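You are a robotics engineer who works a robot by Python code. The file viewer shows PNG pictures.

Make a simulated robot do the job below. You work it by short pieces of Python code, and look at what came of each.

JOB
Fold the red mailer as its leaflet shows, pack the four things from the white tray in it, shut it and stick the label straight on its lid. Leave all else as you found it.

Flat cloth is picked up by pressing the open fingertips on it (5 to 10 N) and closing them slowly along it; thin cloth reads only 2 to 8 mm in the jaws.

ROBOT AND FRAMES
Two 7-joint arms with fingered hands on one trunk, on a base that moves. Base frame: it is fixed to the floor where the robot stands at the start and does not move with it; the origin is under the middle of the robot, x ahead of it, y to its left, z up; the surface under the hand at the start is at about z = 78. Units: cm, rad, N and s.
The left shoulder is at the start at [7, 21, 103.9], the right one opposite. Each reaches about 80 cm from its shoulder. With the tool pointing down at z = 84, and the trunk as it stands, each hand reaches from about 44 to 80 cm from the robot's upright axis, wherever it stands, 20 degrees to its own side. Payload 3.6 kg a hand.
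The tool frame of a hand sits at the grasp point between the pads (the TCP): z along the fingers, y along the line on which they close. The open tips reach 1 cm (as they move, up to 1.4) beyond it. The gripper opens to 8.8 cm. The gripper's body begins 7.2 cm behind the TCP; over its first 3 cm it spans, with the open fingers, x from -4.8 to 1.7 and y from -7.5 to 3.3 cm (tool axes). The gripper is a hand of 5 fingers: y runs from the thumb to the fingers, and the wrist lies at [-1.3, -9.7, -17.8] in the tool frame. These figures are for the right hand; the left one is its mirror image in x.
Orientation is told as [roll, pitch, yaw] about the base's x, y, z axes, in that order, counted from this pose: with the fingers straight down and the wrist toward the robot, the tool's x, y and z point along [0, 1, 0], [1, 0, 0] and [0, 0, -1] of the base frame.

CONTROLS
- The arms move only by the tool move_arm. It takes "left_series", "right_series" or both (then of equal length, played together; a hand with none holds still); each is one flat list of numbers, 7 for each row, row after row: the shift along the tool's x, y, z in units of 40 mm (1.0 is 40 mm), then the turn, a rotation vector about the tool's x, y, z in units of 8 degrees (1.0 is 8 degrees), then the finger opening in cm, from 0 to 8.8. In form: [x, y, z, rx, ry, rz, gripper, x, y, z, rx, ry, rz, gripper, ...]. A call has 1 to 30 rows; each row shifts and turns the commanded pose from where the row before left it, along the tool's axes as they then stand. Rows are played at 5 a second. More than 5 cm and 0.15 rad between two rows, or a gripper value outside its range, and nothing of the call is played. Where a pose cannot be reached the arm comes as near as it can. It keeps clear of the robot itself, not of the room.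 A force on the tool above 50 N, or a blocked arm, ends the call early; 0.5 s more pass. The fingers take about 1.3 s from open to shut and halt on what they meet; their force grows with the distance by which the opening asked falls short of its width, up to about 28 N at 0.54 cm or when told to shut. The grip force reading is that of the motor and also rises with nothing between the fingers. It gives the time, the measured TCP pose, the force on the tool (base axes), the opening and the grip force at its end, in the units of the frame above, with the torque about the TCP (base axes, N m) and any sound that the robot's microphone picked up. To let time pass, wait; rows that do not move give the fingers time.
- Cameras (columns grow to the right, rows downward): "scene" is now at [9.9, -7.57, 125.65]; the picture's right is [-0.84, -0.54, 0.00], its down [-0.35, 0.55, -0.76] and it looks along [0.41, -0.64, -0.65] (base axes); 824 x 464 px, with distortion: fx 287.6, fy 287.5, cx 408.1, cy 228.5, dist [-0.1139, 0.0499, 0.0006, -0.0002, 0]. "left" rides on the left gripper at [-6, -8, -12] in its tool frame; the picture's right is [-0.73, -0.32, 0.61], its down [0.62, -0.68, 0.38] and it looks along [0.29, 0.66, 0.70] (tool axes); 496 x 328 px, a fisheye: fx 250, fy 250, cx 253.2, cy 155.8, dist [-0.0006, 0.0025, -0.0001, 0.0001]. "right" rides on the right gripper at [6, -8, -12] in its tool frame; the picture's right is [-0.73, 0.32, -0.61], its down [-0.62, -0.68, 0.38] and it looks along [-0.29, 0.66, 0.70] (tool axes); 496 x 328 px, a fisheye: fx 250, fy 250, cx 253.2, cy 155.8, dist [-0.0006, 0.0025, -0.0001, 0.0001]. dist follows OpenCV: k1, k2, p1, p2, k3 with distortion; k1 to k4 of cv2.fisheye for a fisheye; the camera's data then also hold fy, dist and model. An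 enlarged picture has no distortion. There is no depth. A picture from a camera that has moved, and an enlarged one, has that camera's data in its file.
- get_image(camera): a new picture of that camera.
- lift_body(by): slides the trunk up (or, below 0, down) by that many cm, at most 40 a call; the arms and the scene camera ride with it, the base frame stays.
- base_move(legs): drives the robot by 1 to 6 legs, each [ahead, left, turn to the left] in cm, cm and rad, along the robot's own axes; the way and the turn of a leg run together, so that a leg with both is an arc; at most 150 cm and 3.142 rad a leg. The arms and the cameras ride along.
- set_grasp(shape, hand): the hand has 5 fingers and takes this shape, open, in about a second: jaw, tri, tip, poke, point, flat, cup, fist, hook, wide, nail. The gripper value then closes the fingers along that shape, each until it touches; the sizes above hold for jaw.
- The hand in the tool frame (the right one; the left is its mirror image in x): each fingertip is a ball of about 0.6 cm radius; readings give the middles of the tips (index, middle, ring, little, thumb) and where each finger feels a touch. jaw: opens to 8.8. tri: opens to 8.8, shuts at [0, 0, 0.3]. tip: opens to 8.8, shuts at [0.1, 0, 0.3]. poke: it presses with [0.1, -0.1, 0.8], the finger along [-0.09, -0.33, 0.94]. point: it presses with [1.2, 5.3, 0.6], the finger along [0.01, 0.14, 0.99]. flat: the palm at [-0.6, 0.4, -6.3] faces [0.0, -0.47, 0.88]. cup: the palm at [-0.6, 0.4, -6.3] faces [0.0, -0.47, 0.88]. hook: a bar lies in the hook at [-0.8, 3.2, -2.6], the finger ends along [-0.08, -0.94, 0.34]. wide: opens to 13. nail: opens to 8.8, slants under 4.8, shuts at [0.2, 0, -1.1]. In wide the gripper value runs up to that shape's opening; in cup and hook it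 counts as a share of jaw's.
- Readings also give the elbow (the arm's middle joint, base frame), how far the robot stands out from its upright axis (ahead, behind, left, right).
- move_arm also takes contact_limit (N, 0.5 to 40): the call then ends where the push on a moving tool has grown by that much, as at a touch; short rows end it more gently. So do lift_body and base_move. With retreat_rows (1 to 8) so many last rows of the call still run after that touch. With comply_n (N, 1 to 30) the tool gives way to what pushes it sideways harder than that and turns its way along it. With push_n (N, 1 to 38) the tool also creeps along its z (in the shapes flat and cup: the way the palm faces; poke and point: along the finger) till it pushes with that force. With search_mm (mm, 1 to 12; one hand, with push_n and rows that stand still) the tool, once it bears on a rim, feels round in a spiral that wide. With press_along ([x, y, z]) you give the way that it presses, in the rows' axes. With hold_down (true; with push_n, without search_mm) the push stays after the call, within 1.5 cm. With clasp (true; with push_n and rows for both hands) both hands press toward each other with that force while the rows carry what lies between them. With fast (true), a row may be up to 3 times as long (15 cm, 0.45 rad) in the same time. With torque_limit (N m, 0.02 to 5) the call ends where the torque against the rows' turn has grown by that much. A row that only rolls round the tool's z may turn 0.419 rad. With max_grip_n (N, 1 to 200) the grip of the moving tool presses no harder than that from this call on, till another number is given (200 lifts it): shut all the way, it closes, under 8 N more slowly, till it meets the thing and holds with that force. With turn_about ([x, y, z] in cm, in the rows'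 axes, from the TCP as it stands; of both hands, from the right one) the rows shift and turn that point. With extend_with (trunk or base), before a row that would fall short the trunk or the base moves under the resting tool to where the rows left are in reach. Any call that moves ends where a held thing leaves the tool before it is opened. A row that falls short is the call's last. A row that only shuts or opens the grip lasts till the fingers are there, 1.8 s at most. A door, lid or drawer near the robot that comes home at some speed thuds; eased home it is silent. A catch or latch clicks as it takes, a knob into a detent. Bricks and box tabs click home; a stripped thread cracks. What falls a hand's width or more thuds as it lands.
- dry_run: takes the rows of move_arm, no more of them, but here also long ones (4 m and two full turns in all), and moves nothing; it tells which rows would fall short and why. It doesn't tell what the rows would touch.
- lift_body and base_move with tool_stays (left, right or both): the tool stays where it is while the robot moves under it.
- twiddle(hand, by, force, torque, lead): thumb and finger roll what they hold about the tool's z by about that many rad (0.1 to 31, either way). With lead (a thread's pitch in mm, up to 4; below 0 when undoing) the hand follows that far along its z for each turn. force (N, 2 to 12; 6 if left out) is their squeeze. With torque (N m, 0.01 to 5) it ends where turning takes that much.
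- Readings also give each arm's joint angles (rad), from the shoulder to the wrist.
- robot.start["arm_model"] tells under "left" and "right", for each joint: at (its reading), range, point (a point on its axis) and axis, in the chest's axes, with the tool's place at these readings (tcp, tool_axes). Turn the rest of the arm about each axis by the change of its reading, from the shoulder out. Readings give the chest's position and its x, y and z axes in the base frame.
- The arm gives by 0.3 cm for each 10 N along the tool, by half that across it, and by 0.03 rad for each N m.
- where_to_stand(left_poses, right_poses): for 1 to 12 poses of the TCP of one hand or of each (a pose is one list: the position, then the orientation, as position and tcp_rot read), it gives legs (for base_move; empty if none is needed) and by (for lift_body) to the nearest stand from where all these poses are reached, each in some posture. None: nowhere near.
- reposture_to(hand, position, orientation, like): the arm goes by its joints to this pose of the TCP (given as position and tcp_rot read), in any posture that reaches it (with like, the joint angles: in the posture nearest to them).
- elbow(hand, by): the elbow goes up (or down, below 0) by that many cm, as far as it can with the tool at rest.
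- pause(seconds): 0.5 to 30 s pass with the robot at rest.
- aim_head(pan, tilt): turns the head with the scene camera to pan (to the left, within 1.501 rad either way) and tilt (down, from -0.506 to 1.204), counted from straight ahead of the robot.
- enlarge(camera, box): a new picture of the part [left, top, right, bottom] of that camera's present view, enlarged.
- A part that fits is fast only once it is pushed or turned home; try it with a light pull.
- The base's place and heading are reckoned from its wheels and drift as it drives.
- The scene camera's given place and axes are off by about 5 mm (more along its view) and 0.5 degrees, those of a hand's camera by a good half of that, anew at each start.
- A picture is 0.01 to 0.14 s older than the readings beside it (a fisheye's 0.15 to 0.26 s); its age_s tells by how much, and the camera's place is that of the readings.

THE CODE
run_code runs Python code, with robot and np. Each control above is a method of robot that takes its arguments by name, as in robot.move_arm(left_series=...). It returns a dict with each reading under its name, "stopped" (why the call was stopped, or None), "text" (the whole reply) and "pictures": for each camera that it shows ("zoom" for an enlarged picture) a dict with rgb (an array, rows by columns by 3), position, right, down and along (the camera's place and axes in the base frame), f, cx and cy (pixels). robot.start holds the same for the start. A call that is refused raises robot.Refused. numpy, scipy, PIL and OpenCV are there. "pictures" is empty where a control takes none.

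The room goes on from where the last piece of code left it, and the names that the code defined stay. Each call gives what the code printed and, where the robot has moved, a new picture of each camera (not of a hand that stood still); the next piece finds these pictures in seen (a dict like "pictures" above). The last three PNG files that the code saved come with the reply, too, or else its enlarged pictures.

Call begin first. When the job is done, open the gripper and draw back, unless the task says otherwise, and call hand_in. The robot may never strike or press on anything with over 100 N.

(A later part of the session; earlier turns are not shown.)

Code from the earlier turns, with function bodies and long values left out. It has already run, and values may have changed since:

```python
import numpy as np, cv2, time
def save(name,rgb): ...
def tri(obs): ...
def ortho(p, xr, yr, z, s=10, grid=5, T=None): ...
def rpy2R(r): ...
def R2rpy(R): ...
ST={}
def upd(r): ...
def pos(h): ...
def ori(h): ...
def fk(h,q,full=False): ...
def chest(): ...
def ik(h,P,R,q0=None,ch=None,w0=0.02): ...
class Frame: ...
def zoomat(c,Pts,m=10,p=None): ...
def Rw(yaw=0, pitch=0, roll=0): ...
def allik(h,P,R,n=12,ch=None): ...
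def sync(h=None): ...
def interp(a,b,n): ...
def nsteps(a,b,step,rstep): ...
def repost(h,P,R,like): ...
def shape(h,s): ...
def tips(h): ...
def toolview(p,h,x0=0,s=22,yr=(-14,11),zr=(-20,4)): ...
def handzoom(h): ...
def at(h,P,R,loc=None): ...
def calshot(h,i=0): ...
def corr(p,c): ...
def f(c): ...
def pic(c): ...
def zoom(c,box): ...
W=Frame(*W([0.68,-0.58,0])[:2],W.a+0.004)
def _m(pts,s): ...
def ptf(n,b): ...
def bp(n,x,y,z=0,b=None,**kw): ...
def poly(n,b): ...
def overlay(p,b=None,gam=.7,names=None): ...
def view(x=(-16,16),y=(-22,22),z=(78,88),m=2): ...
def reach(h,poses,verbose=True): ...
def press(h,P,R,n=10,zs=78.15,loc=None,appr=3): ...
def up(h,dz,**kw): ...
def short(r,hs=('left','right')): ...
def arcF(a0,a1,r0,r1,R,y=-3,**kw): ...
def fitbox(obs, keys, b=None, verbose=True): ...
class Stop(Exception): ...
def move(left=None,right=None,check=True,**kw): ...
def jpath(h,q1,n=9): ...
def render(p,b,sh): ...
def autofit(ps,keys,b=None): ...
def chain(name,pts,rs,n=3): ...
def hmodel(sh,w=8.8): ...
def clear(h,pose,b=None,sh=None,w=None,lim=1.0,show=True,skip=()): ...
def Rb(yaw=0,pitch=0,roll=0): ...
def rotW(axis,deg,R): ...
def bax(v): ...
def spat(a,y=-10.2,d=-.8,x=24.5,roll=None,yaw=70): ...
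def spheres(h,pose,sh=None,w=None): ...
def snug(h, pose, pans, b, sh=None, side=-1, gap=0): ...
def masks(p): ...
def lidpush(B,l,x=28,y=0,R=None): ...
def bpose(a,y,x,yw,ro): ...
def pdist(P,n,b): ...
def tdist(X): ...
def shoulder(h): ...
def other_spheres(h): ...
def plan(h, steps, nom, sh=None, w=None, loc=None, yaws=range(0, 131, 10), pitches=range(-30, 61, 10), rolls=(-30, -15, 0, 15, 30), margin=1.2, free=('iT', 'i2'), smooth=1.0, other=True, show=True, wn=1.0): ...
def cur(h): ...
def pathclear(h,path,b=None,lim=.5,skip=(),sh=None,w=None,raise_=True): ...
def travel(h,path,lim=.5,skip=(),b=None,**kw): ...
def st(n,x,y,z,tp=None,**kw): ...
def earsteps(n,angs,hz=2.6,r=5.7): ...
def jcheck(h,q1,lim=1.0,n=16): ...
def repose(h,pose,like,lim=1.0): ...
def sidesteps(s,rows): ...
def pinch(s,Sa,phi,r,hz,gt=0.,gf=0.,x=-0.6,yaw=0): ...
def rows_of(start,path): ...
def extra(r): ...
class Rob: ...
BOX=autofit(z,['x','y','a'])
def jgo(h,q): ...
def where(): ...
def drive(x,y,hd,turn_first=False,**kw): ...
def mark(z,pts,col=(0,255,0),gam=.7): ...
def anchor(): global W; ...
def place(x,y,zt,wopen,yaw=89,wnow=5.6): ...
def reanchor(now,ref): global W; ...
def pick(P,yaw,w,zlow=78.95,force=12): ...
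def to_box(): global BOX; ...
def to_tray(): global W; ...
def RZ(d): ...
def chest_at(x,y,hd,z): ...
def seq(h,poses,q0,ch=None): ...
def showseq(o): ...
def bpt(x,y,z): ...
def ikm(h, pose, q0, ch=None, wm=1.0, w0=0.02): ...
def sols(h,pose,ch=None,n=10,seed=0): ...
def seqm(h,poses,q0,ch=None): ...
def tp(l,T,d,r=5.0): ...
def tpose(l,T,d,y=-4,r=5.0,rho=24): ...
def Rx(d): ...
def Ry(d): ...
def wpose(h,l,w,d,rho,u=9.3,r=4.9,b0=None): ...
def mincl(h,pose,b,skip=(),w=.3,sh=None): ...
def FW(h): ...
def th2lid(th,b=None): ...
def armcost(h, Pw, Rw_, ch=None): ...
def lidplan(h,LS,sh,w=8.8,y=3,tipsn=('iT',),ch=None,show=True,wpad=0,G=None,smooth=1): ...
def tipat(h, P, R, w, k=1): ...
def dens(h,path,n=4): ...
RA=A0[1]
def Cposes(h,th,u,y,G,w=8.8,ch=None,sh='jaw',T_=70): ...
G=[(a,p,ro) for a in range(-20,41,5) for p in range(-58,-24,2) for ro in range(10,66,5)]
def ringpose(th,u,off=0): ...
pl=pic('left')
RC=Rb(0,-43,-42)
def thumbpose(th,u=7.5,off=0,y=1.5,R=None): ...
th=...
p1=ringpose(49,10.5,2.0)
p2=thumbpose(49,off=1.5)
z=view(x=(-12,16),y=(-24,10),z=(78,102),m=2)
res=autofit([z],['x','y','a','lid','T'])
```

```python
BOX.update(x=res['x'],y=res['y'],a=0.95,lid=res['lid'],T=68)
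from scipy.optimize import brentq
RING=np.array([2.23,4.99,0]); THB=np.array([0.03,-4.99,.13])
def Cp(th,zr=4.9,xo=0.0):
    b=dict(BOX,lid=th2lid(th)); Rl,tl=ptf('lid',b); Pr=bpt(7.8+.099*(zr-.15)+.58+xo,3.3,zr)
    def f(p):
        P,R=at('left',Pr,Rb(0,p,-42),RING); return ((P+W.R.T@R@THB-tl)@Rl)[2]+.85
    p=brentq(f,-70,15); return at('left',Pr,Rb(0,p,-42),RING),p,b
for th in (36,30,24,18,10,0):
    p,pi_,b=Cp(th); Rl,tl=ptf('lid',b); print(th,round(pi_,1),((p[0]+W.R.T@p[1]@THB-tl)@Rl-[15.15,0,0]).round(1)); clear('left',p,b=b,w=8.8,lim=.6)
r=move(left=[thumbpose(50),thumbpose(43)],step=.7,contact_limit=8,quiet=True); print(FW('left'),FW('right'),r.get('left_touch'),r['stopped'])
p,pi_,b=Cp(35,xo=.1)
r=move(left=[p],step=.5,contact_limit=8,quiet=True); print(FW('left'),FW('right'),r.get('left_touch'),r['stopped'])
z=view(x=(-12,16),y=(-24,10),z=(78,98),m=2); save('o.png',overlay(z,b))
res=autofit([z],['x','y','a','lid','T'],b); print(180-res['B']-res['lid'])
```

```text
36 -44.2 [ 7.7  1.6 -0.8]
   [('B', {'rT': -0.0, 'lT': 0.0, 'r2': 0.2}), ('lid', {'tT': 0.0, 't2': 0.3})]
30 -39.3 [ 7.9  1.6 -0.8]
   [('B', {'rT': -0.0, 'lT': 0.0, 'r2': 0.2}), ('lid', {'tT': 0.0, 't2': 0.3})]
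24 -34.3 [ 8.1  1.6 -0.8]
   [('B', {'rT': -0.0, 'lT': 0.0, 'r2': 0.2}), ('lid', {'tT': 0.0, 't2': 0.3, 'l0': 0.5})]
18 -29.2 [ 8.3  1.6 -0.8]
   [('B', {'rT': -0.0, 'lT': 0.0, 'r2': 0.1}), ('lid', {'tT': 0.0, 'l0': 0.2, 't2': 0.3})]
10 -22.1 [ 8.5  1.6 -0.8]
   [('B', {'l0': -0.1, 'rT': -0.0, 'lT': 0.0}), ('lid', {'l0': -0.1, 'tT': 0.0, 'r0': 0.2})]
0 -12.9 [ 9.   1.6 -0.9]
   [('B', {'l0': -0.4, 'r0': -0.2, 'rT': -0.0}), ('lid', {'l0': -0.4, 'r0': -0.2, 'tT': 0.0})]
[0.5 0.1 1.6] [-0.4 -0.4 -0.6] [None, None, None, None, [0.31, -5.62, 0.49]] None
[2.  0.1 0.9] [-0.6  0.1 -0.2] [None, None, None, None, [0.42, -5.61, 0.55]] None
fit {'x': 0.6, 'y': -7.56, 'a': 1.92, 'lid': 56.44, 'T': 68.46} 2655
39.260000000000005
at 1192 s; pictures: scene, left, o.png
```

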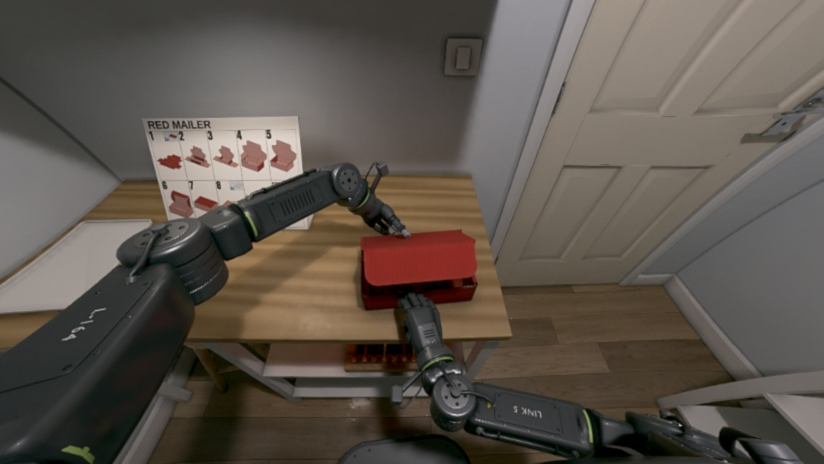

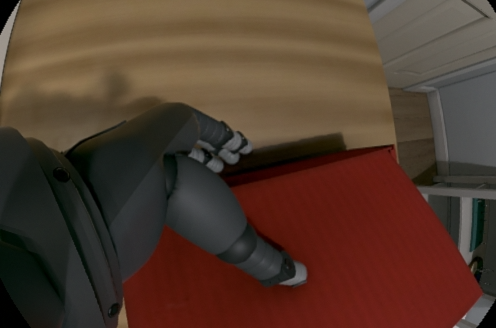

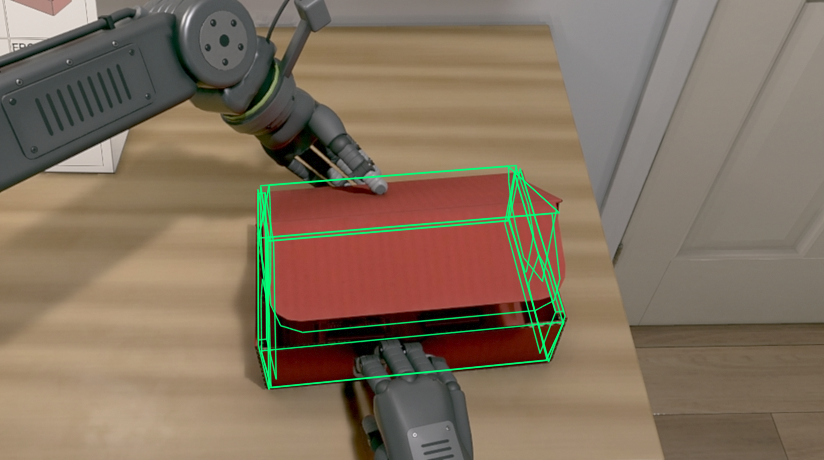

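```python
res=autofit([z],['x','y','a','lid','T','B'],dict(b,B=89,lid=51)); print(180-res['B']-res['lid']); save('o.png',overlay(z,res))
b1=res
def Bpose(b,r,pitch=45,off=0,y=3.0):
    return tipat('right',bp('T',30.2+r,y,-.75-off,b),Rb(0,pitch,0)@Ry(12),3.0)
def bb(th,T_,B=84.3): return dict(BOX,B=B,lid=180-B-th,T=T_)
def bx(P): return ((np.asarray(P)-bpt(0,0,0))@RZ(BOX['a'])).round(2)
seqB=[(b1,5.3,.6),(bb(37,80,87),5.3,0),(bb(34,92,85),5.3,0),(bb(32,99),5.3,0),(bb(27,99),5.2,0),(bb(23,98),4.7,0),(bb(19,97),3.7,0)]
PB=[Bpose(b,r,off=o) for b,r,o in seqB]
for p,(b,r_,o) in zip(PB,seqB):
    print(round(180-b['B']-b['lid']),b['T'],'tip',bx(bp('T',37.1,3,-.15,b)),'finger',bx(p[0]+W.R.T@p[1]@np.array([-.9,2.1,.3]))); clear('right',p,b=b,w=3,lim=.8)
print('front wall inner top',bx(bp('F',-15.2,3,.15)))
pathB=[(cur('right')[0]+bax([-3.5,0,0]),cur('right')[1]),(PB[0][0]+bax([-4.5,0,-1]),PB[0][1]),(PB[0][0]+bax([-1.5,0,1.2]),PB[0][1]),PB[0]]
print(pathclear('right',pathB,b=b1,lim=1,raise_=False)); r=move(right=pathB+PB[1:],dry=True)
```

```text
fit {'x': 0.88, 'y': -7.58, 'a': 0.86, 'lid': 47.63, 'T': 70.19, 'B': 90.81} 1211
41.559999999999995
42 70.19 tip [-9.95  3.06 14.46] finger [-9.12  3.06 16.28]
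   [('T', {'mT': 0.6, 'rT': 0.6})]
37 80 tip [-9.13  3.   12.1 ] finger [-8.36  3.   13.63]
   [('T', {'mT': 0.0, 'rT': 0.0, 'iT': 0.4})]
34 92 tip [-7.96  3.   10.27] finger [-7.62  3.   11.94]
   [('T', {'mT': 0.0, 'rT': 0.0, 'm2': 0.3})]
32 99 tip [-7.2  3.   9.3] finger [-7.13  3.   11.  ]
   [('T', {'mT': 0.0, 'rT': 0.0, 'm2': 0.3})]
27 99 tip [-7.29  3.    7.93] finger [-7.33  3.    9.73]
   [('T', {'mT': 0.0, 'rT': 0.0, 'm2': 0.3})]
23 98 tip [-7.39  3.    6.87] finger [-7.4   3.    9.15]
   [('T', {'mT': 0.0, 'rT': 0.0, 'm2': 0.2})]
19 97 tip [-7.42  3.    5.79] finger [-7.34  3.    9.05]
   [('T', {'mT': 0.0, 'rT': 0.0, 'm2': 0.2})]
front wall inner top [-8.09  3.    7.69]
{'T': (0.6, 'mT')}
every row is in reach
right fingertips at the last pose, as now bent (base frame): [[34.8, -63.5, 87.0], [35.0, -64.9, 86.7], [34.9, -66.3, 86.8], [34.3, -67.8, 87.4], [31.8, -63.8, 83.8]]
at 1194 s; pictures: scene, left, o.png
```

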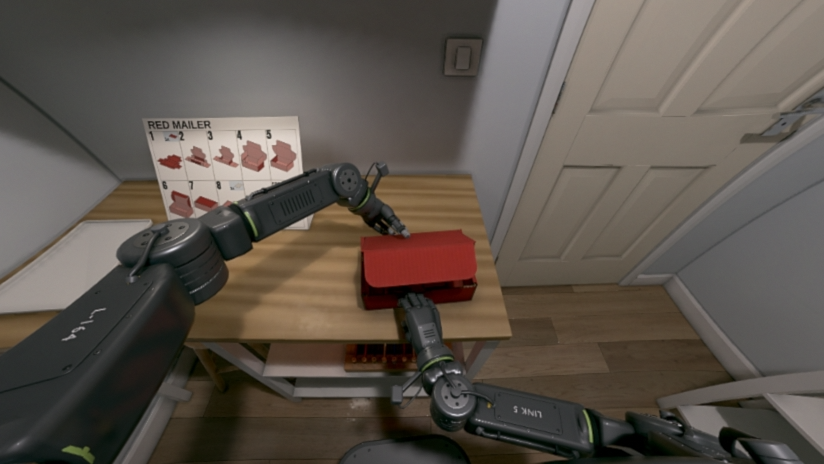

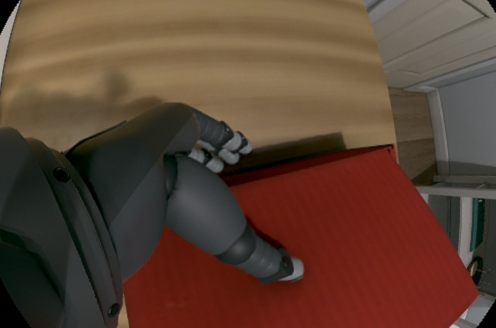

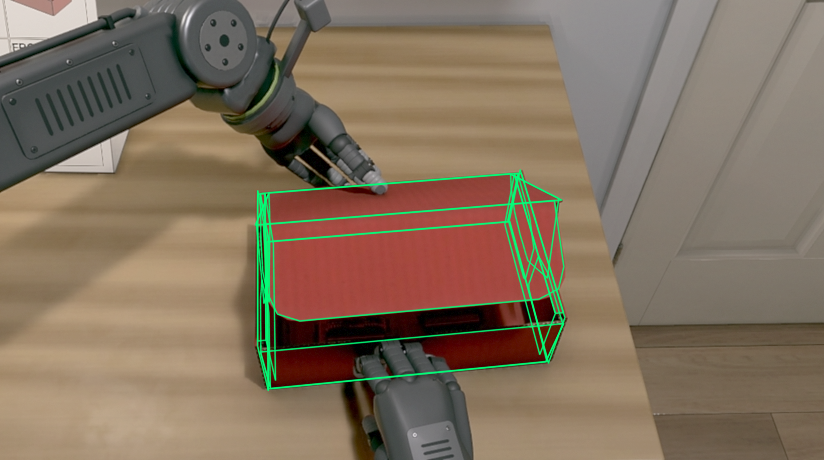

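```python
r=travel('right',pathB[:3],lim=.5,b=b1,quiet=True)
r=move(right=[PB[0]],step=.7,contact_limit=4,quiet=True); print(FW('right'),r.get('right_touch'))
r=move(right=PB[1:4],left=[cur('left'),cur('left'),Cp(33,xo=.05)[0]],step=.7,contact_limit=14,quiet=True); print('L',FW('left'),r.get('left_touch'),'R',FW('right'),r.get('right_touch'),r['stopped'])
z=view(x=(-12,16),y=(-24,10),z=(78,98),m=2); 
res=autofit([z],['x','y','a','lid','T','B'],seqB[3][0]); print(180-res['B']-res['lid']); save('o.png',overlay(z,res))
print('tip',bx(bp('T',37.1,3,-.15,res)),bx(bp('T',37.1,-8,-.15,res)),'wall',bx(bp('F',-15.2,3,.15,res)))
zr=pic('right'); save('r.png',overlay(zr,res))
```

```text
[-0.8  0.8  0.3] None
L [2.3 0.3 1. ] [None, None, None, [4.13, 2.74, -4.2], None] R [-2.1 -0.1  1.7] [None, None, [-2.65, 1.98, 0.77], None, None] None
fit {'x': 1.75, 'y': -7.58, 'a': -1.12, 'lid': 58.23, 'T': 101.22, 'B': 90.67} 1702
31.1
tip [-6.94  3.31  8.99] [-7.34 -7.69  8.99] wall [-7.22  3.32  7.69]
at 1205 s; pictures: scene, right, o.png, r.png
```

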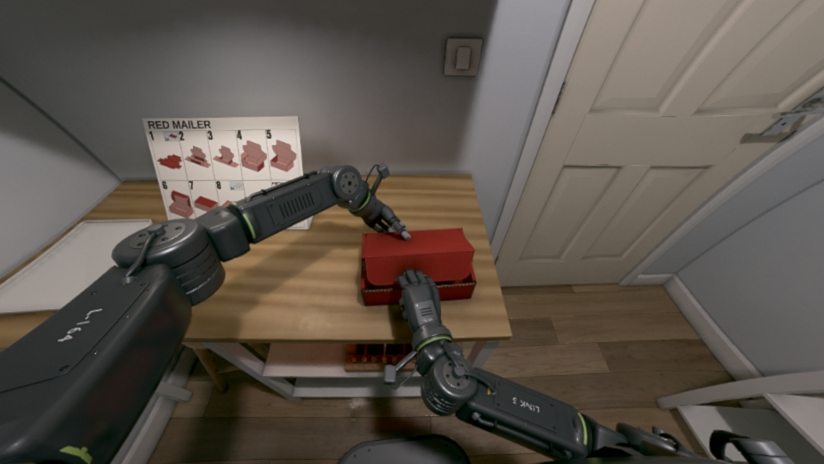

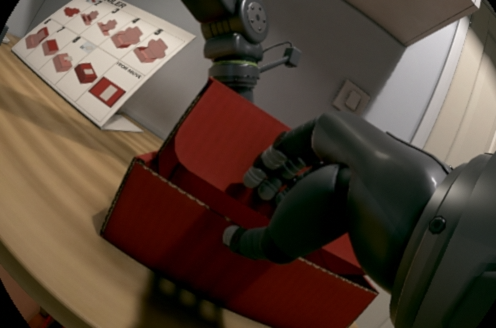

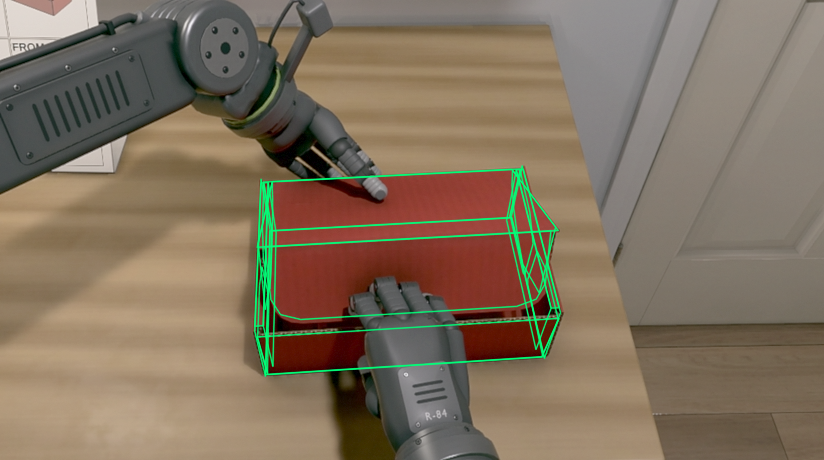

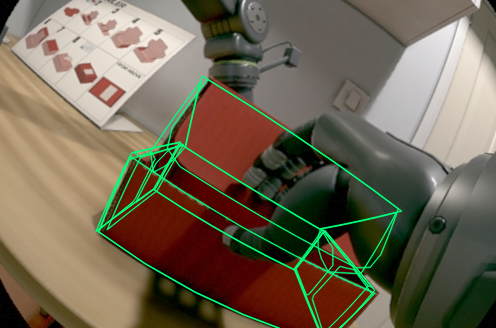

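```python
def tw(h,t): return W.inv(pos(h)+ori(h)@np.array(t))
BOX.update(x=res['x'],y=res['y'],a=res['a'],B=res['B'],lid=res['lid'],T=res['T'])
RT,tT=ptf('T',BOX); print('touch on T',((tw('right',[-2.65,1.98,.77])-tT)@RT-[30.2,0,0]).round(2),'left touch',bx(tw('left',[4.13,2.74,-4.2])),bx(tips('left')),bx(tips('right')))
r=move(right=[(cur('right')[0]+bax([.6,0,-.2]),None)],step=.5,contact_limit=8,quiet=True); print('L',FW('left'),r.get('left_touch'),'R',FW('right'),r.get('right_touch'),r['stopped'])
z=view(x=(-9,10),y=(-21,6),z=(78,94),m=1); 
res=autofit([z],['x','y','a','lid','B'],dict(BOX,T=107)); print(180-res['B']-res['lid']); save('o.png',overlay(z,res,names=['lid','T','F'])); save('z.png',z['rgb'])
t=[t for t in r['right_touch'] if t][0]; RT,tT=ptf('T',res); print('touch on T',((tw('right',t)-tT)@RT-[30.2,0,0]).round(2))
print('tip',bx(bp('T',37.1,3,-.15,res)),'wall',bx(bp('F',-15.2,3,.15,res)))
```

```text
touch on T [ 5.46  1.06 -0.44] left touch [7.53 7.88 7.9 ] [[ 9.09  1.48  6.36]
 [ 8.59  2.46  5.59]
 [ 8.23  3.73  4.87]
 [ 8.24  5.81  5.3 ]
 [ 1.64  1.65 12.65]] [[ -8.34   3.95  11.42]
 [ -8.2    2.67  11.16]
 [ -8.2    1.24  11.01]
 [ -8.38  -0.3   11.68]
 [-11.36   3.49   8.2 ]]
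L [ 1.1  0.1 -0.6] [None, None, [2.49, 4.79, 0.27], [4.17, 2.88, -4.38], None] R [-2.8 -0.4  0.7] [None, None, [-2.63, 2.08, 0.75], None, None] None
fit {'x': 1.84, 'y': -7.6, 'a': -0.54, 'lid': 57.07, 'B': 90.15} 4163
32.779999999999994
touch on T [ 5.88  1.13 -0.43]
tip [-6.98  2.91  9.2 ] wall [-8.03  2.9   7.69]
at 1208 s; pictures: scene, right, o.png, z.png
```

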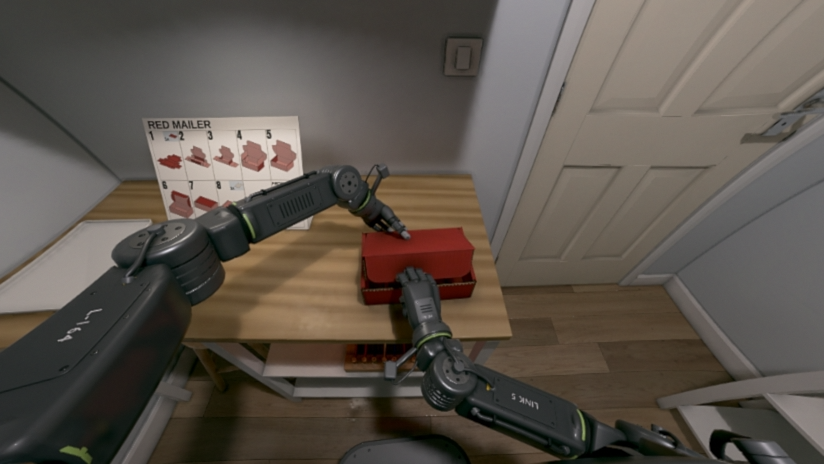

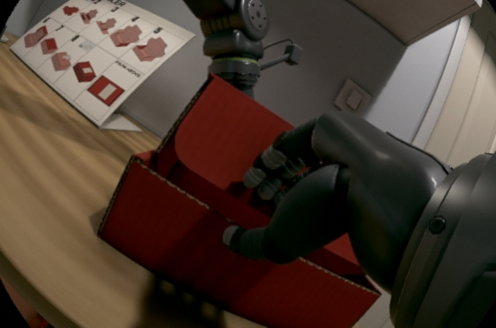

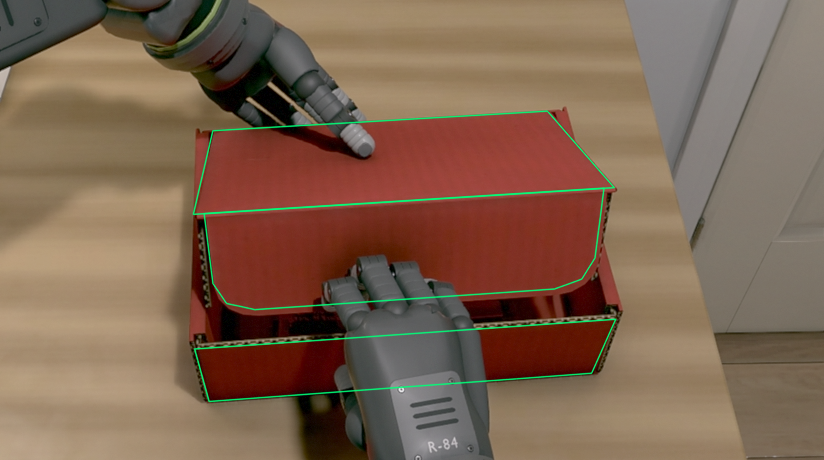

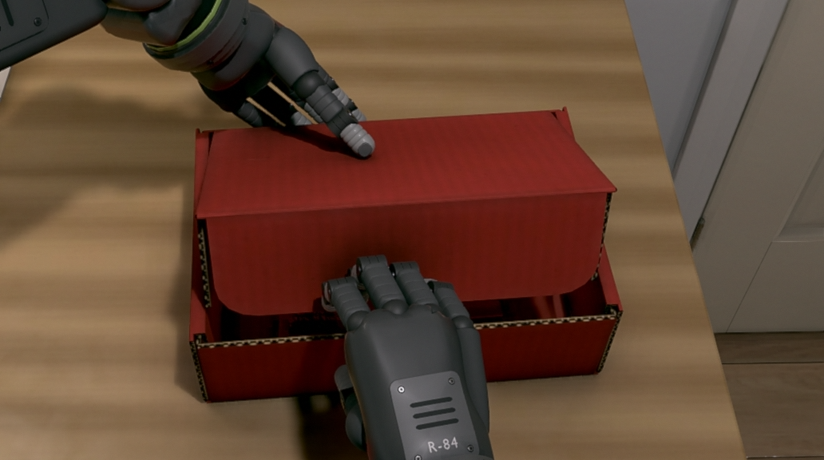

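```python
BOX.update(x=res['x'],y=res['y'],a=res['a'],B=res['B'],lid=res['lid'],T=104,F=86.5)
ringP=tips('left')[2]; print(bx(ringP)); clear('left',cur('left'),w=8.8,lim=.8)
def Cq(th,dz=0,ro=-42,dx=0):
    b=dict(BOX,lid=th2lid(th)); Rl,tl=ptf('lid',b); Pr=ringP+bax([dx,0,dz])
    def f(p):
        P,R=at('left',Pr,Rb(0,p,ro),RING); return ((P+W.R.T@R@THB-tl)@Rl)[2]+.85
    p=brentq(f,-70,15); return at('left',Pr,Rb(0,p,ro),RING),p,b
LQ=[Cq(28,.3,-39),Cq(23,.5,-35),Cq(17,.7,-31)]
for p,pi_,b in LQ: print(round(pi_,1)); clear('left',p,b=b,w=8.8,lim=.8)
R0p=cur('right')
RQ=[(R0p[0]+bax([0.05,0,-.9]),R0p[1]),(R0p[0]+bax([.05,0,-1.7]),R0p[1]),(R0p[0]+bax([0.05,0,-1.8]),R0p[1])]
r=move(left=[q[0] for q in LQ],right=RQ,step=.4,contact_limit=7,quiet=True); print('L',FW('left'),r.get('left_touch'),'R',FW('right'),r.get('right_touch'),r['stopped'])
z=view(x=(-9,10),y=(-21,6),z=(78,94),m=1); 
res=autofit([z],['x','y','a','lid','B'],dict(BOX,lid=th2lid(19),T=100)); print(180-res['B']-res['lid']); save('o.png',overlay(z,res,names=['lid','T','F'])); save('z.png',z['rgb'])
```

```text
[8.12 3.65 4.87]
   [('B', {'rT': -0.4, 'lT': -0.4, 'r2': -0.2}), ('lid', {'tT': -0.1, 't2': 0.3, 'l0': 0.6})]
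-36.9
   [('B', {'rT': -0.3, 'lT': -0.1, 'r2': -0.0}), ('lid', {'tT': 0.0, 't2': 0.4})]
-32.3
   [('B', {'rT': -0.3, 'lT': -0.1, 'r2': -0.0}), ('lid', {'tT': 0.0, 't2': 0.4})]
-26.8
   [('B', {'rT': -0.2, 'lT': -0.0, 'r2': -0.0}), ('lid', {'tT': 0.0, 't2': 0.4, 'r1': 0.7})]
L tip=[10.51 -6.35 84.8 ] F=[3.7 0.  1.7] w=8.69 g=0.0 T=[None, None, None, [3.54, 3.73, -1.08], [0.32, -5.36, 0.37]] | R tip=[-6.1  -3.6  86.99] F=[-3.1  0.5 -0.9] w=3.04 g=0.0 T=[None, [-0.96, 3.73, -0.11], None, None, None] |  STOP:stopped in row 7 (left hand): the force on the tool changed by as much as was asked; the c 
L [3.7 0.  1.7] [None, None, None, [3.54, 3.73, -1.08], [0.32, -5.36, 0.37]] R [-3.1  0.5 -0.9] [None, [-0.96, 3.73, -0.11], None, None, None] stopped in row 7 (left hand): the force on the tool changed by as much as was asked; the commanded pose now lies on the row's line, as far along as the tool got
fit {'x': 1.53, 'y': -7.6, 'a': 0.71, 'lid': 66.3, 'B': 89.98} 4563
23.72
at 1213 s; pictures: scene, right, left, o.png, z.png
```

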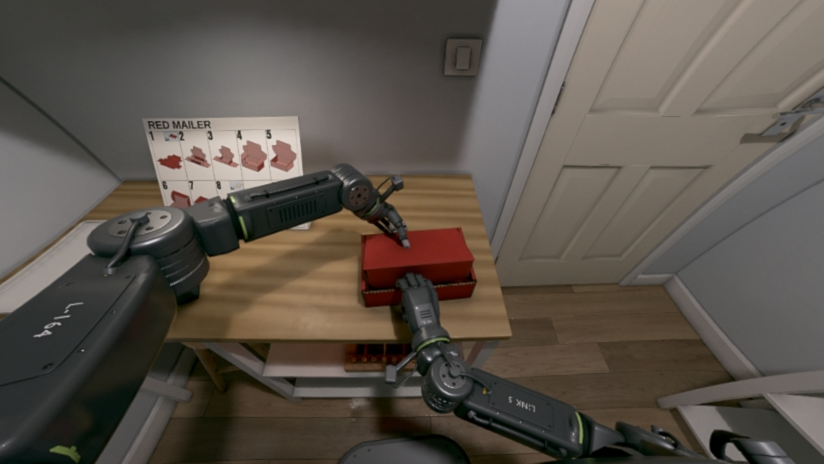

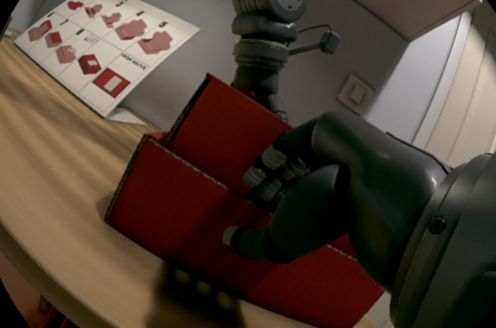

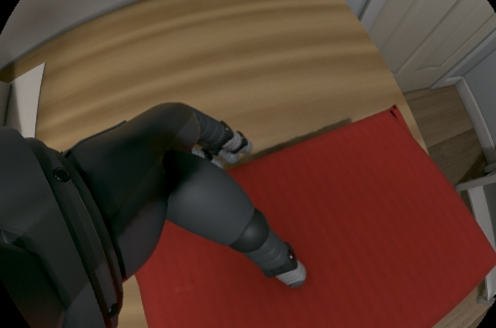

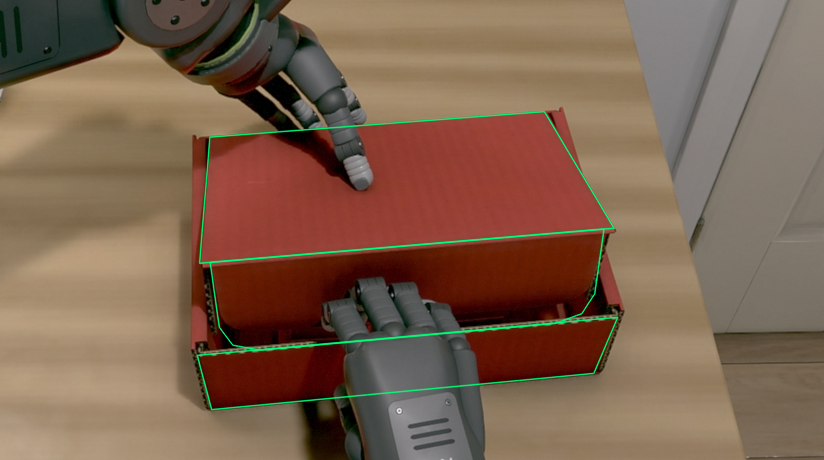

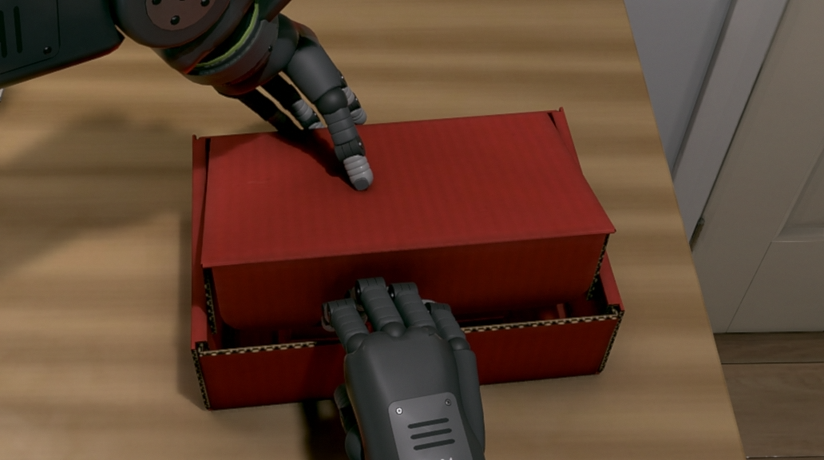

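```python
sync(); Rp=cur('right'); print(bx(tips('left')),bx(tips('right')))
LQ=[Cq(19,.7,-33,.1),Cq(15,.8,-30,.2),Cq(13,.9,-29,.3)]
RQ=[(Rp[0]+bax([-.5,0,0]),Rp[1]),(Rp[0]+bax([-1.3,0,.2]),Rp[1]),(Rp[0]+bax([-2.5,0,.5]),Rp[1])]
r=move(left=[q[0] for q in LQ],right=RQ,step=.4,contact_limit=12,quiet=True); print('L',FW('left'),r.get('left_touch'),'R',FW('right'),r.get('right_touch'),r['stopped'])
z=view(x=(-9,10),y=(-21,6),z=(78,94),m=1); 
res=autofit([z],['x','y','a','lid','B'],dict(res,lid=th2lid(15),T=96)); print(180-res['B']-res['lid']); save('o.png',overlay(z,res,names=['lid','T','F'])); save('z.png',z['rgb'])
```

```text
[[ 8.66  1.33  7.05]
 [ 8.48  2.47  6.36]
 [ 8.39  3.82  5.71]
 [ 7.63  5.57  6.78]
 [-0.08  1.83 11.63]] [[ -7.97   3.93   9.24]
 [ -7.83   2.65   8.98]
 [ -7.65   1.28   8.98]
 [ -8.04  -0.32   9.5 ]
 [-10.99   3.49   6.02]]
L [ 0.7 -0.2  3.1] [None, None, None, [3.67, 3.64, -1.12], [0.22, -4.9, 0.37]] R [ 0.2 -0.7 -0.9] None None
fit {'x': 1.57, 'y': -7.64, 'a': 0.8, 'lid': 73.7, 'B': 90.18} 6799
16.11999999999999
at 1215 s; pictures: scene, right, left, o.png, z.png
```

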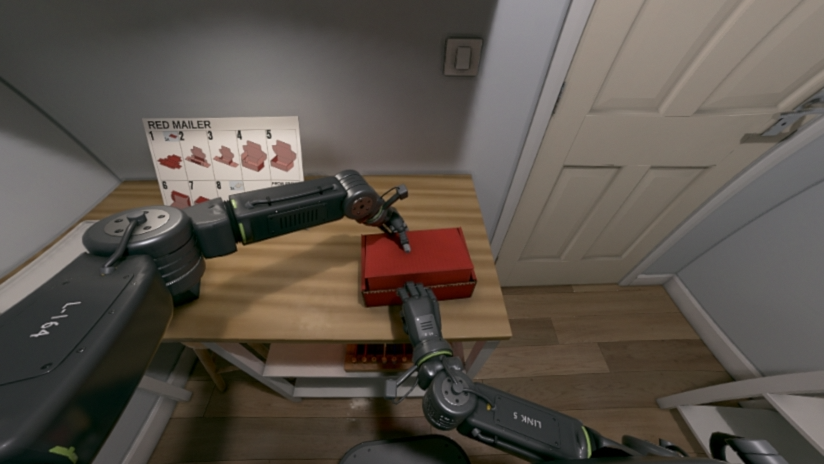

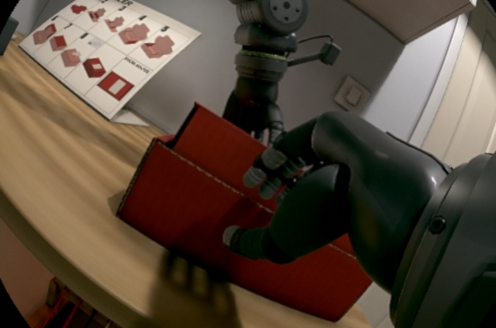

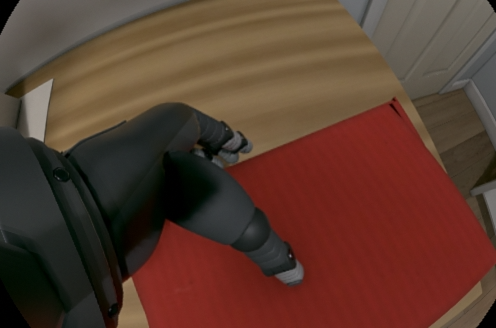

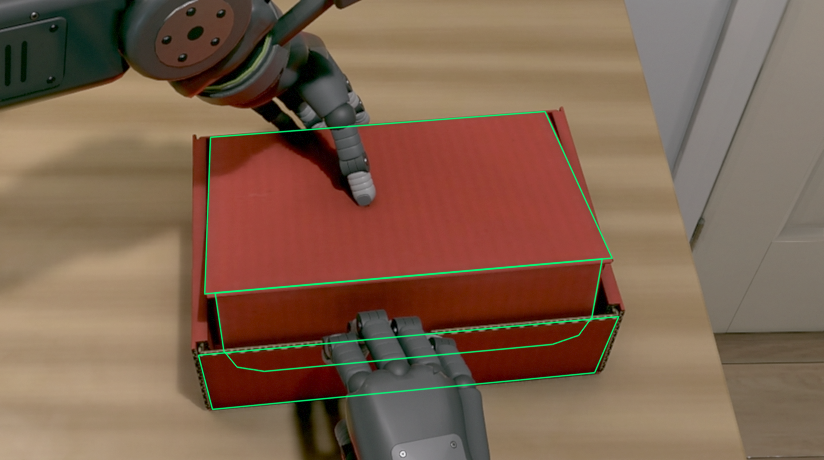

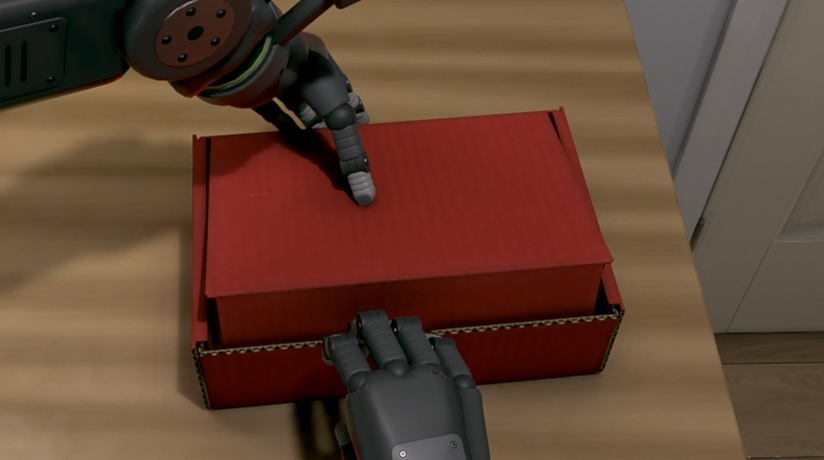

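```python
BOX.update(x=res['x'],y=res['y'],a=res['a'],B=90,lid=74.3,T=97)
RT_=Rb(0,38,0)@Ry(10)
def lidtip(th,u=13,off=0,y=0.5): return tipat('right',bp('lid',15.15+u,y,-.75-off,dict(BOX,lid=th2lid(th))),RT_,5.5)
p=lidtip(15.7,off=1.0)
path=[(cur('right')[0]+bax([-1,0,4.5]),cur('right')[1],5.5),(p[0]+[0,0,.3],p[1])]
print(pathclear('right',path,lim=1.5,raise_=False,w=5.5))
r=travel('right',path,lim=.4,quiet=True)
r=move(right=[lidtip(11)],step=.5,contact_limit=8,quiet=True); print('R',FW('right'),r.get('right_touch'),r['stopped'])
r=move(left=[(cur('left')[0]+bax([1,1,4]),None),(cur('left')[0]+bax([0,6,9]),None)],quiet=True)
r=move(right=[lidtip(6),lidtip(0),lidtip(-3)],step=.4,contact_limit=10,quiet=True); print('R',FW('right'),r.get('right_touch'),r['stopped']); print(bx(tips('right')))
z=view(x=(-9,10),y=(-21,6),z=(78,90),m=1); save('z.png',z['rgb'])
```

```text
{'lid': (1.3, 'mT'), 'T': (1.3, 'mT')}
Traceback (most recent call last):
  File "code173", line 7, in <module>
    r=travel('right',path,lim=.4,quiet=True)
Stop: near {'lid': (0.3, 'mT'), 'T': (0.4, 'mT')}
at 1215 s; pictures: none, as the robot has not moved
```

```python
r=move(right=[(cur('right')[0]+bax([-1.5,0,1]),None,5.5)],quiet=True)
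r=travel('right',[(cur('right')[0]+bax([0,0,3.5]),cur('right')[1]),path[1]],lim=.8,quiet=True)
r=move(right=[lidtip(11)],step=.5,contact_limit=8,quiet=True); print('R',FW('right'),r.get('right_touch'),r['stopped'])
r=move(left=[(cur('left')[0]+bax([1,1,4]),None),(cur('left')[0]+bax([0,6,9]),None)],quiet=True)
r=move(right=[lidtip(6),lidtip(0),lidtip(-3)],step=.4,contact_limit=10,quiet=True); print('R',FW('right'),r.get('right_touch'),r['stopped']); print(bx(tips('right')))
z=view(x=(-9,10),y=(-21,6),z=(78,90),m=1); save('z.png',z['rgb'])
```

```text
R [1.3 0.2 1.8] [None, [-0.98, 3.1, 0.76], [-2.41, 3.12, 0.42], None, None] None
R tip=[-3.81 -5.89 86.1 ] F=[-1.2 -0.   6.2] w=5.53 g=0.1 T=[None, [-1.28, 3.48, 1.15], None, None, None] |  STOP:stopped in row 9 (right hand): the force on the tool changed by as much as was asked; the  
R [-1.2 -0.   6.2] [None, [-1.28, 3.48, 1.15], None, None, None] stopped in row 9 (right hand): the force on the tool changed by as much as was asked; the commanded pose now lies on the row's line, as far along as the tool got
[[ -5.36   1.83   8.35]
 [ -5.1    0.54   8.21]
 [ -5.17  -0.88   8.3 ]
 [ -5.62  -2.24   8.9 ]
 [-10.57   1.38   4.14]]
at 1224 s; pictures: scene, right, left, z.png
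```

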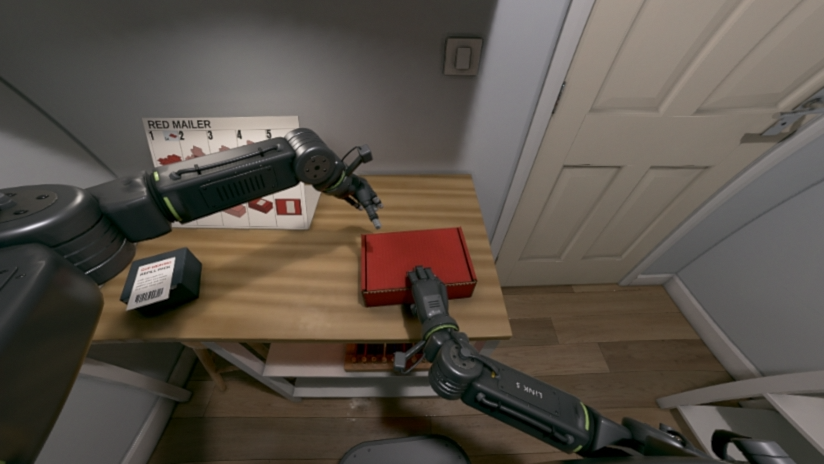

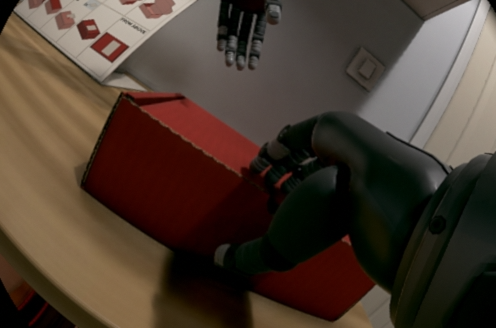

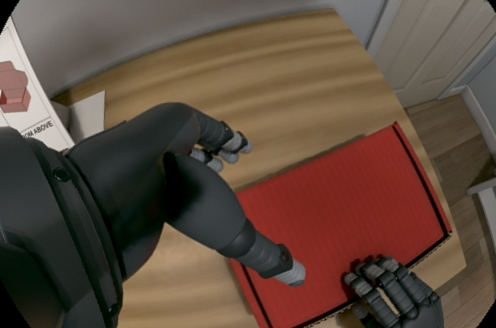

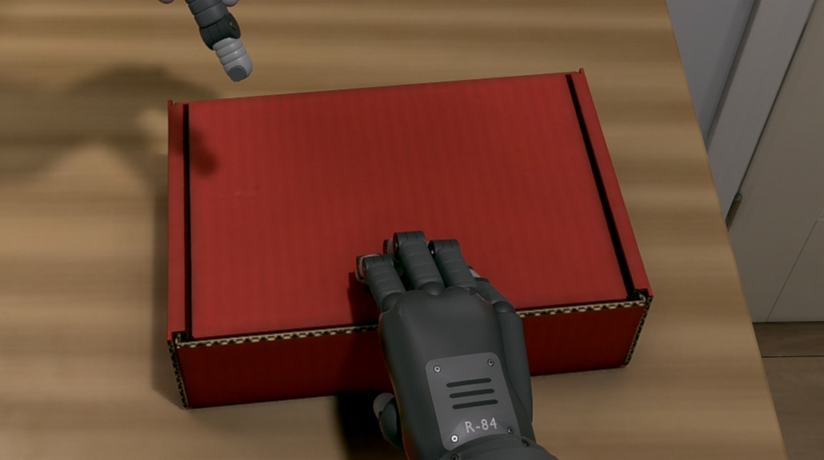

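```python
sync()
r=move(right=[(cur('right')[0]+[0,0,-.12],None)],quiet=True); print(FW('right'))
r=upd(robot.pause(seconds=25)); print(FW('right'))
for dz in (.3,.3,.4,.6,1.0):
    r=up('right',dz,quiet=True); print(dz,FW('right'),bool(r.get('right_touch')),bx(tips('right'))[1])
r=move(right=[(cur('right')[0]+bax([-3,-2,3]),None),(bpt(-8,-17,12),Rb(10,30,0))],quiet=True)
upd(robot.pause(seconds=5))
z=view(x=(-9,10),y=(-21,6),z=(78,90),m=1); save('z.png',z['rgb'])
res=autofit([z],['x','y','a','lid','B','F'],dict(BOX,lid=89,T=88)); print(180-res['B']-res['lid']); save('o.png',overlay(z,res,names=['lid','F']))
```

```text
[-0.8  0.3  7.8]
[2.  1.9 9.3]
0.3 [ 2.2 -0.   5.6] True [-5.32  0.61  8.35]
0.3 [ 0.  -0.2  1. ] True [-5.43  0.62  8.2 ]
0.4 [-0.5  0.5 -0.6] False [-5.25  0.6   8.97]
0.6 [-0.3 -0.1  0. ] False [-5.28  0.58  9.34]
1.0 [-1.  -0.7 -0.2] False [-4.98  0.52 10.5 ]
fit {'x': 1.51, 'y': -7.69, 'a': 0.82, 'lid': 91.69, 'B': 89.78, 'F': 86.45} 4514
-1.4699999999999989
at 1261 s; pictures: scene, right, z.png, o.png
```

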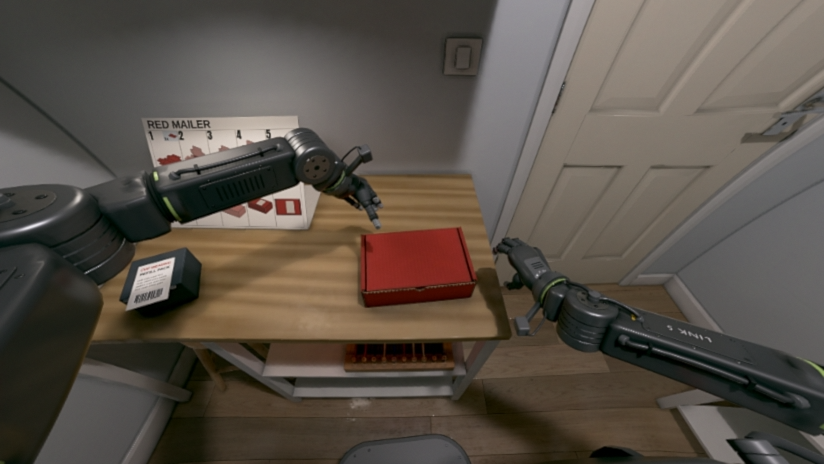

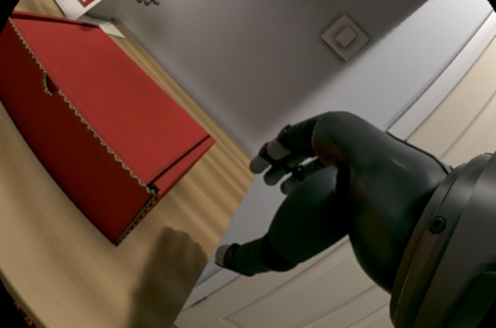

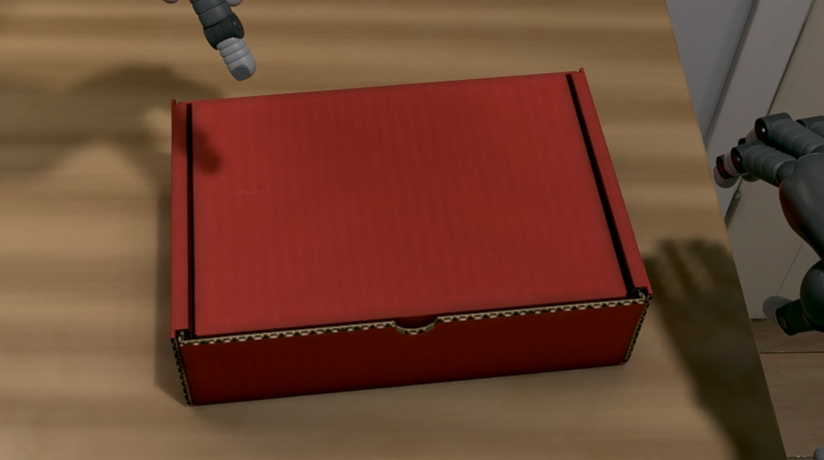

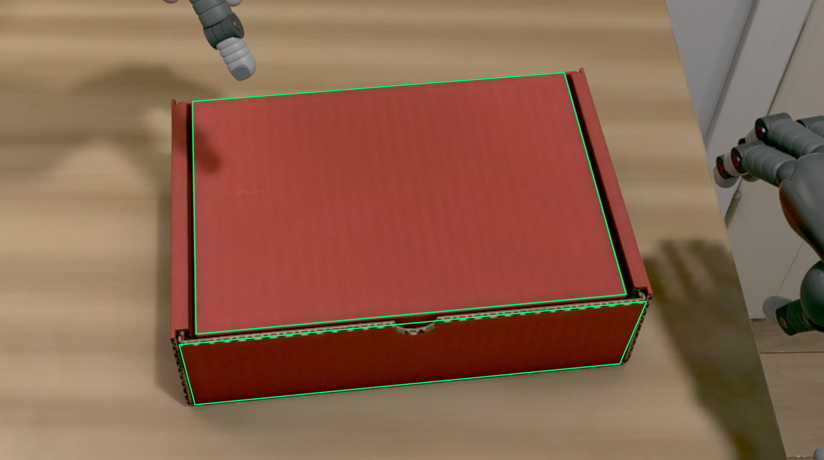

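```python
BOX.update(x=res['x'],y=res['y'],a=res['a'],B=89.8,lid=91,F=86.5,T=88,wL=89,wR=93)
print(cur('left')[0],ST['left_joint angles'])
upd(robot.aim_head(pan=0.55,tilt=0.7))
p=pic('scene'); save('s.png',p['rgb'])
zl1=view(x=(17,23),y=(21,32),z=(78,90),m=1); save('z.png',zl1['rgb'])
zd1=view(x=(-12,9),y=(41,59),z=(78,88),m=1); save('z2.png',zd1['rgb'])
```

```text
[ 5.79775511e+00 -7.68985368e-02  9.52100000e+01] [1.501, 0.525, -1.63, 1.552, 1.449, -0.963, 1.295]
at 1263 s; pictures: scene, s.png, z.png, z2.png
```

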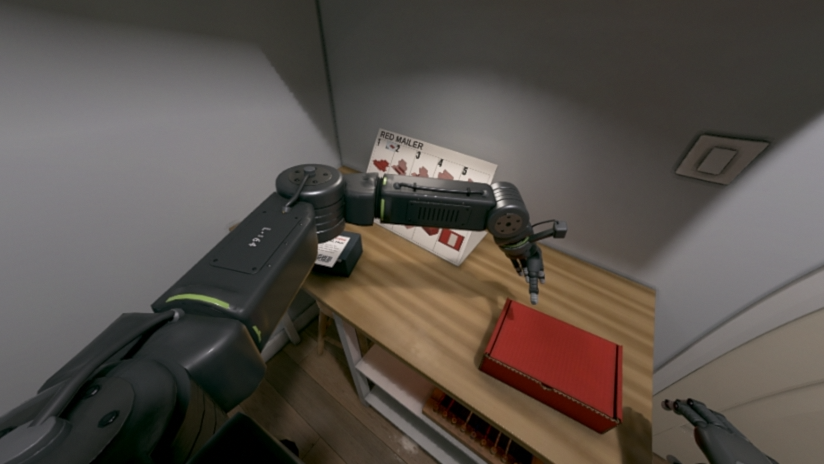

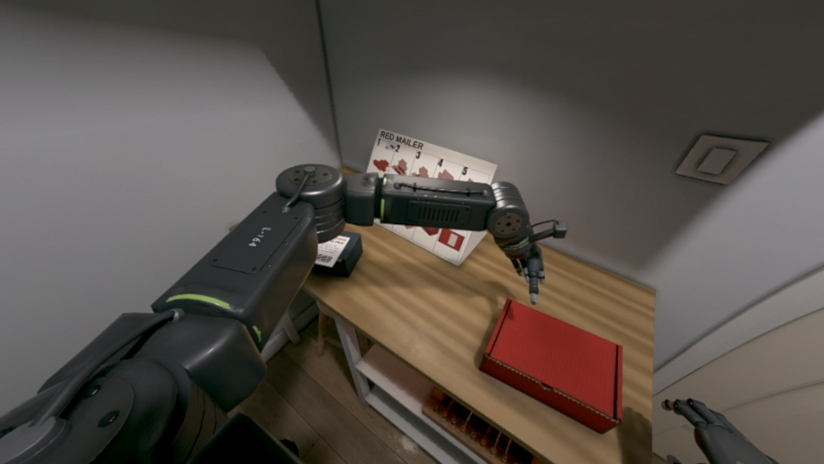

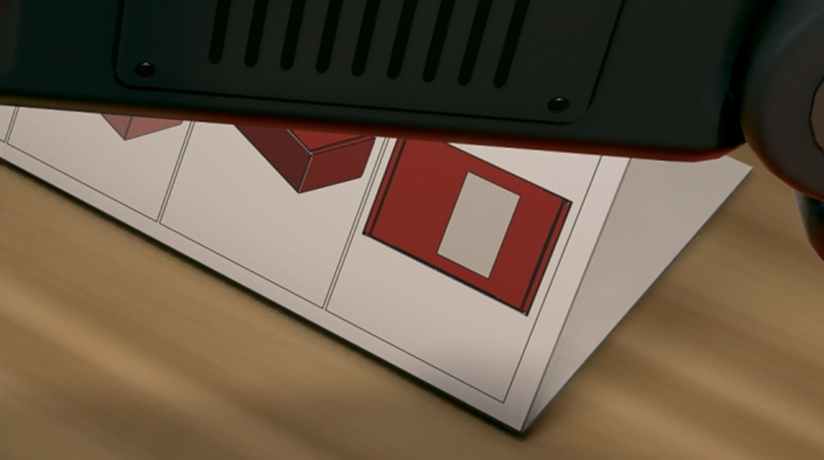

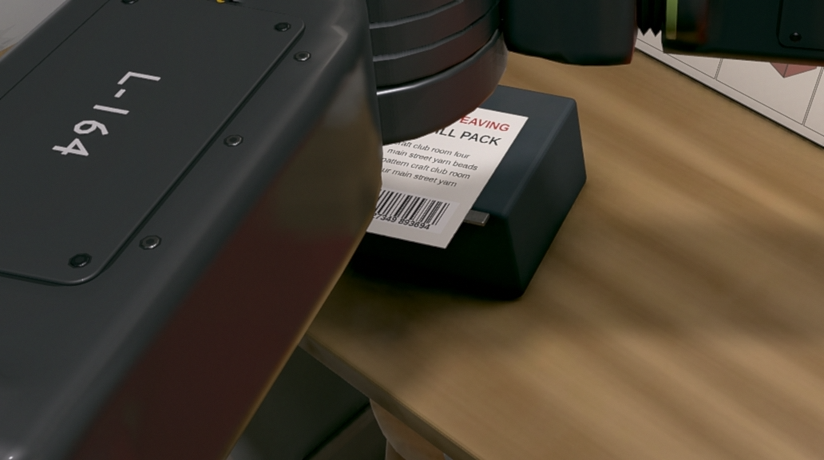

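```python
print(tips('left')[:,2].min(),tips('right').round(1))
drive(-61,-1,0)
path=[(np.array([-3,12,92.]),Rw(-10,0,-15)),(np.array([-4,20,89.]),Rw(0,40,0))]
showseq(seq('left',dens('left',path,2),ST['left_joint angles']))
r=travel('left',path,lim=1.5,quiet=True)
r=upd(robot.elbow(hand='left',by=-15)); sync(); print(ST['left_joint angles'],W.inv(np.array(ST['left_elbow'])))
upd(robot.aim_head(pan=0.45,tilt=0.65))
zl1=view(x=(17,23),y=(21,32),z=(78,90),m=1); save('z.png',zl1['rgb'])
zd1=view(x=(-12,9),y=(41,59),z=(78,88),m=1); save('z2.png',zd1['rgb'])
```

```text
92.18620013942535 [[ -2.9 -23.7  90.8]
 [ -2.5 -25.1  90.8]
 [ -2.4 -26.4  91.1]
 [ -2.6 -27.7  91.9]
 [ -8.5 -25.3  87.5]]
at [-60.6  -1.2   0.4] 
    [ 1.5   0.67 -1.68  1.66  1.27 -0.88  1.17] e=0.00 m=0.54(6)
    [ 1.48  0.81 -1.73  1.73  1.08 -0.75  1.05] e=0.00 m=0.66(6)
    [ 1.22  0.95 -1.6   1.96  0.26 -0.86  1.48] e=0.00 m=0.56(4)
    [ 0.99  0.99 -1.6   1.98 -0.44 -1.04  1.82] e=0.00 m=0.37(6)
[0.157, 0.63, -0.476, 1.986, -0.325, -0.752, 0.981] [-47.37346538  37.03939724  93.03      ]
at 1271 s; pictures: scene, right, left, z.png, z2.png
```

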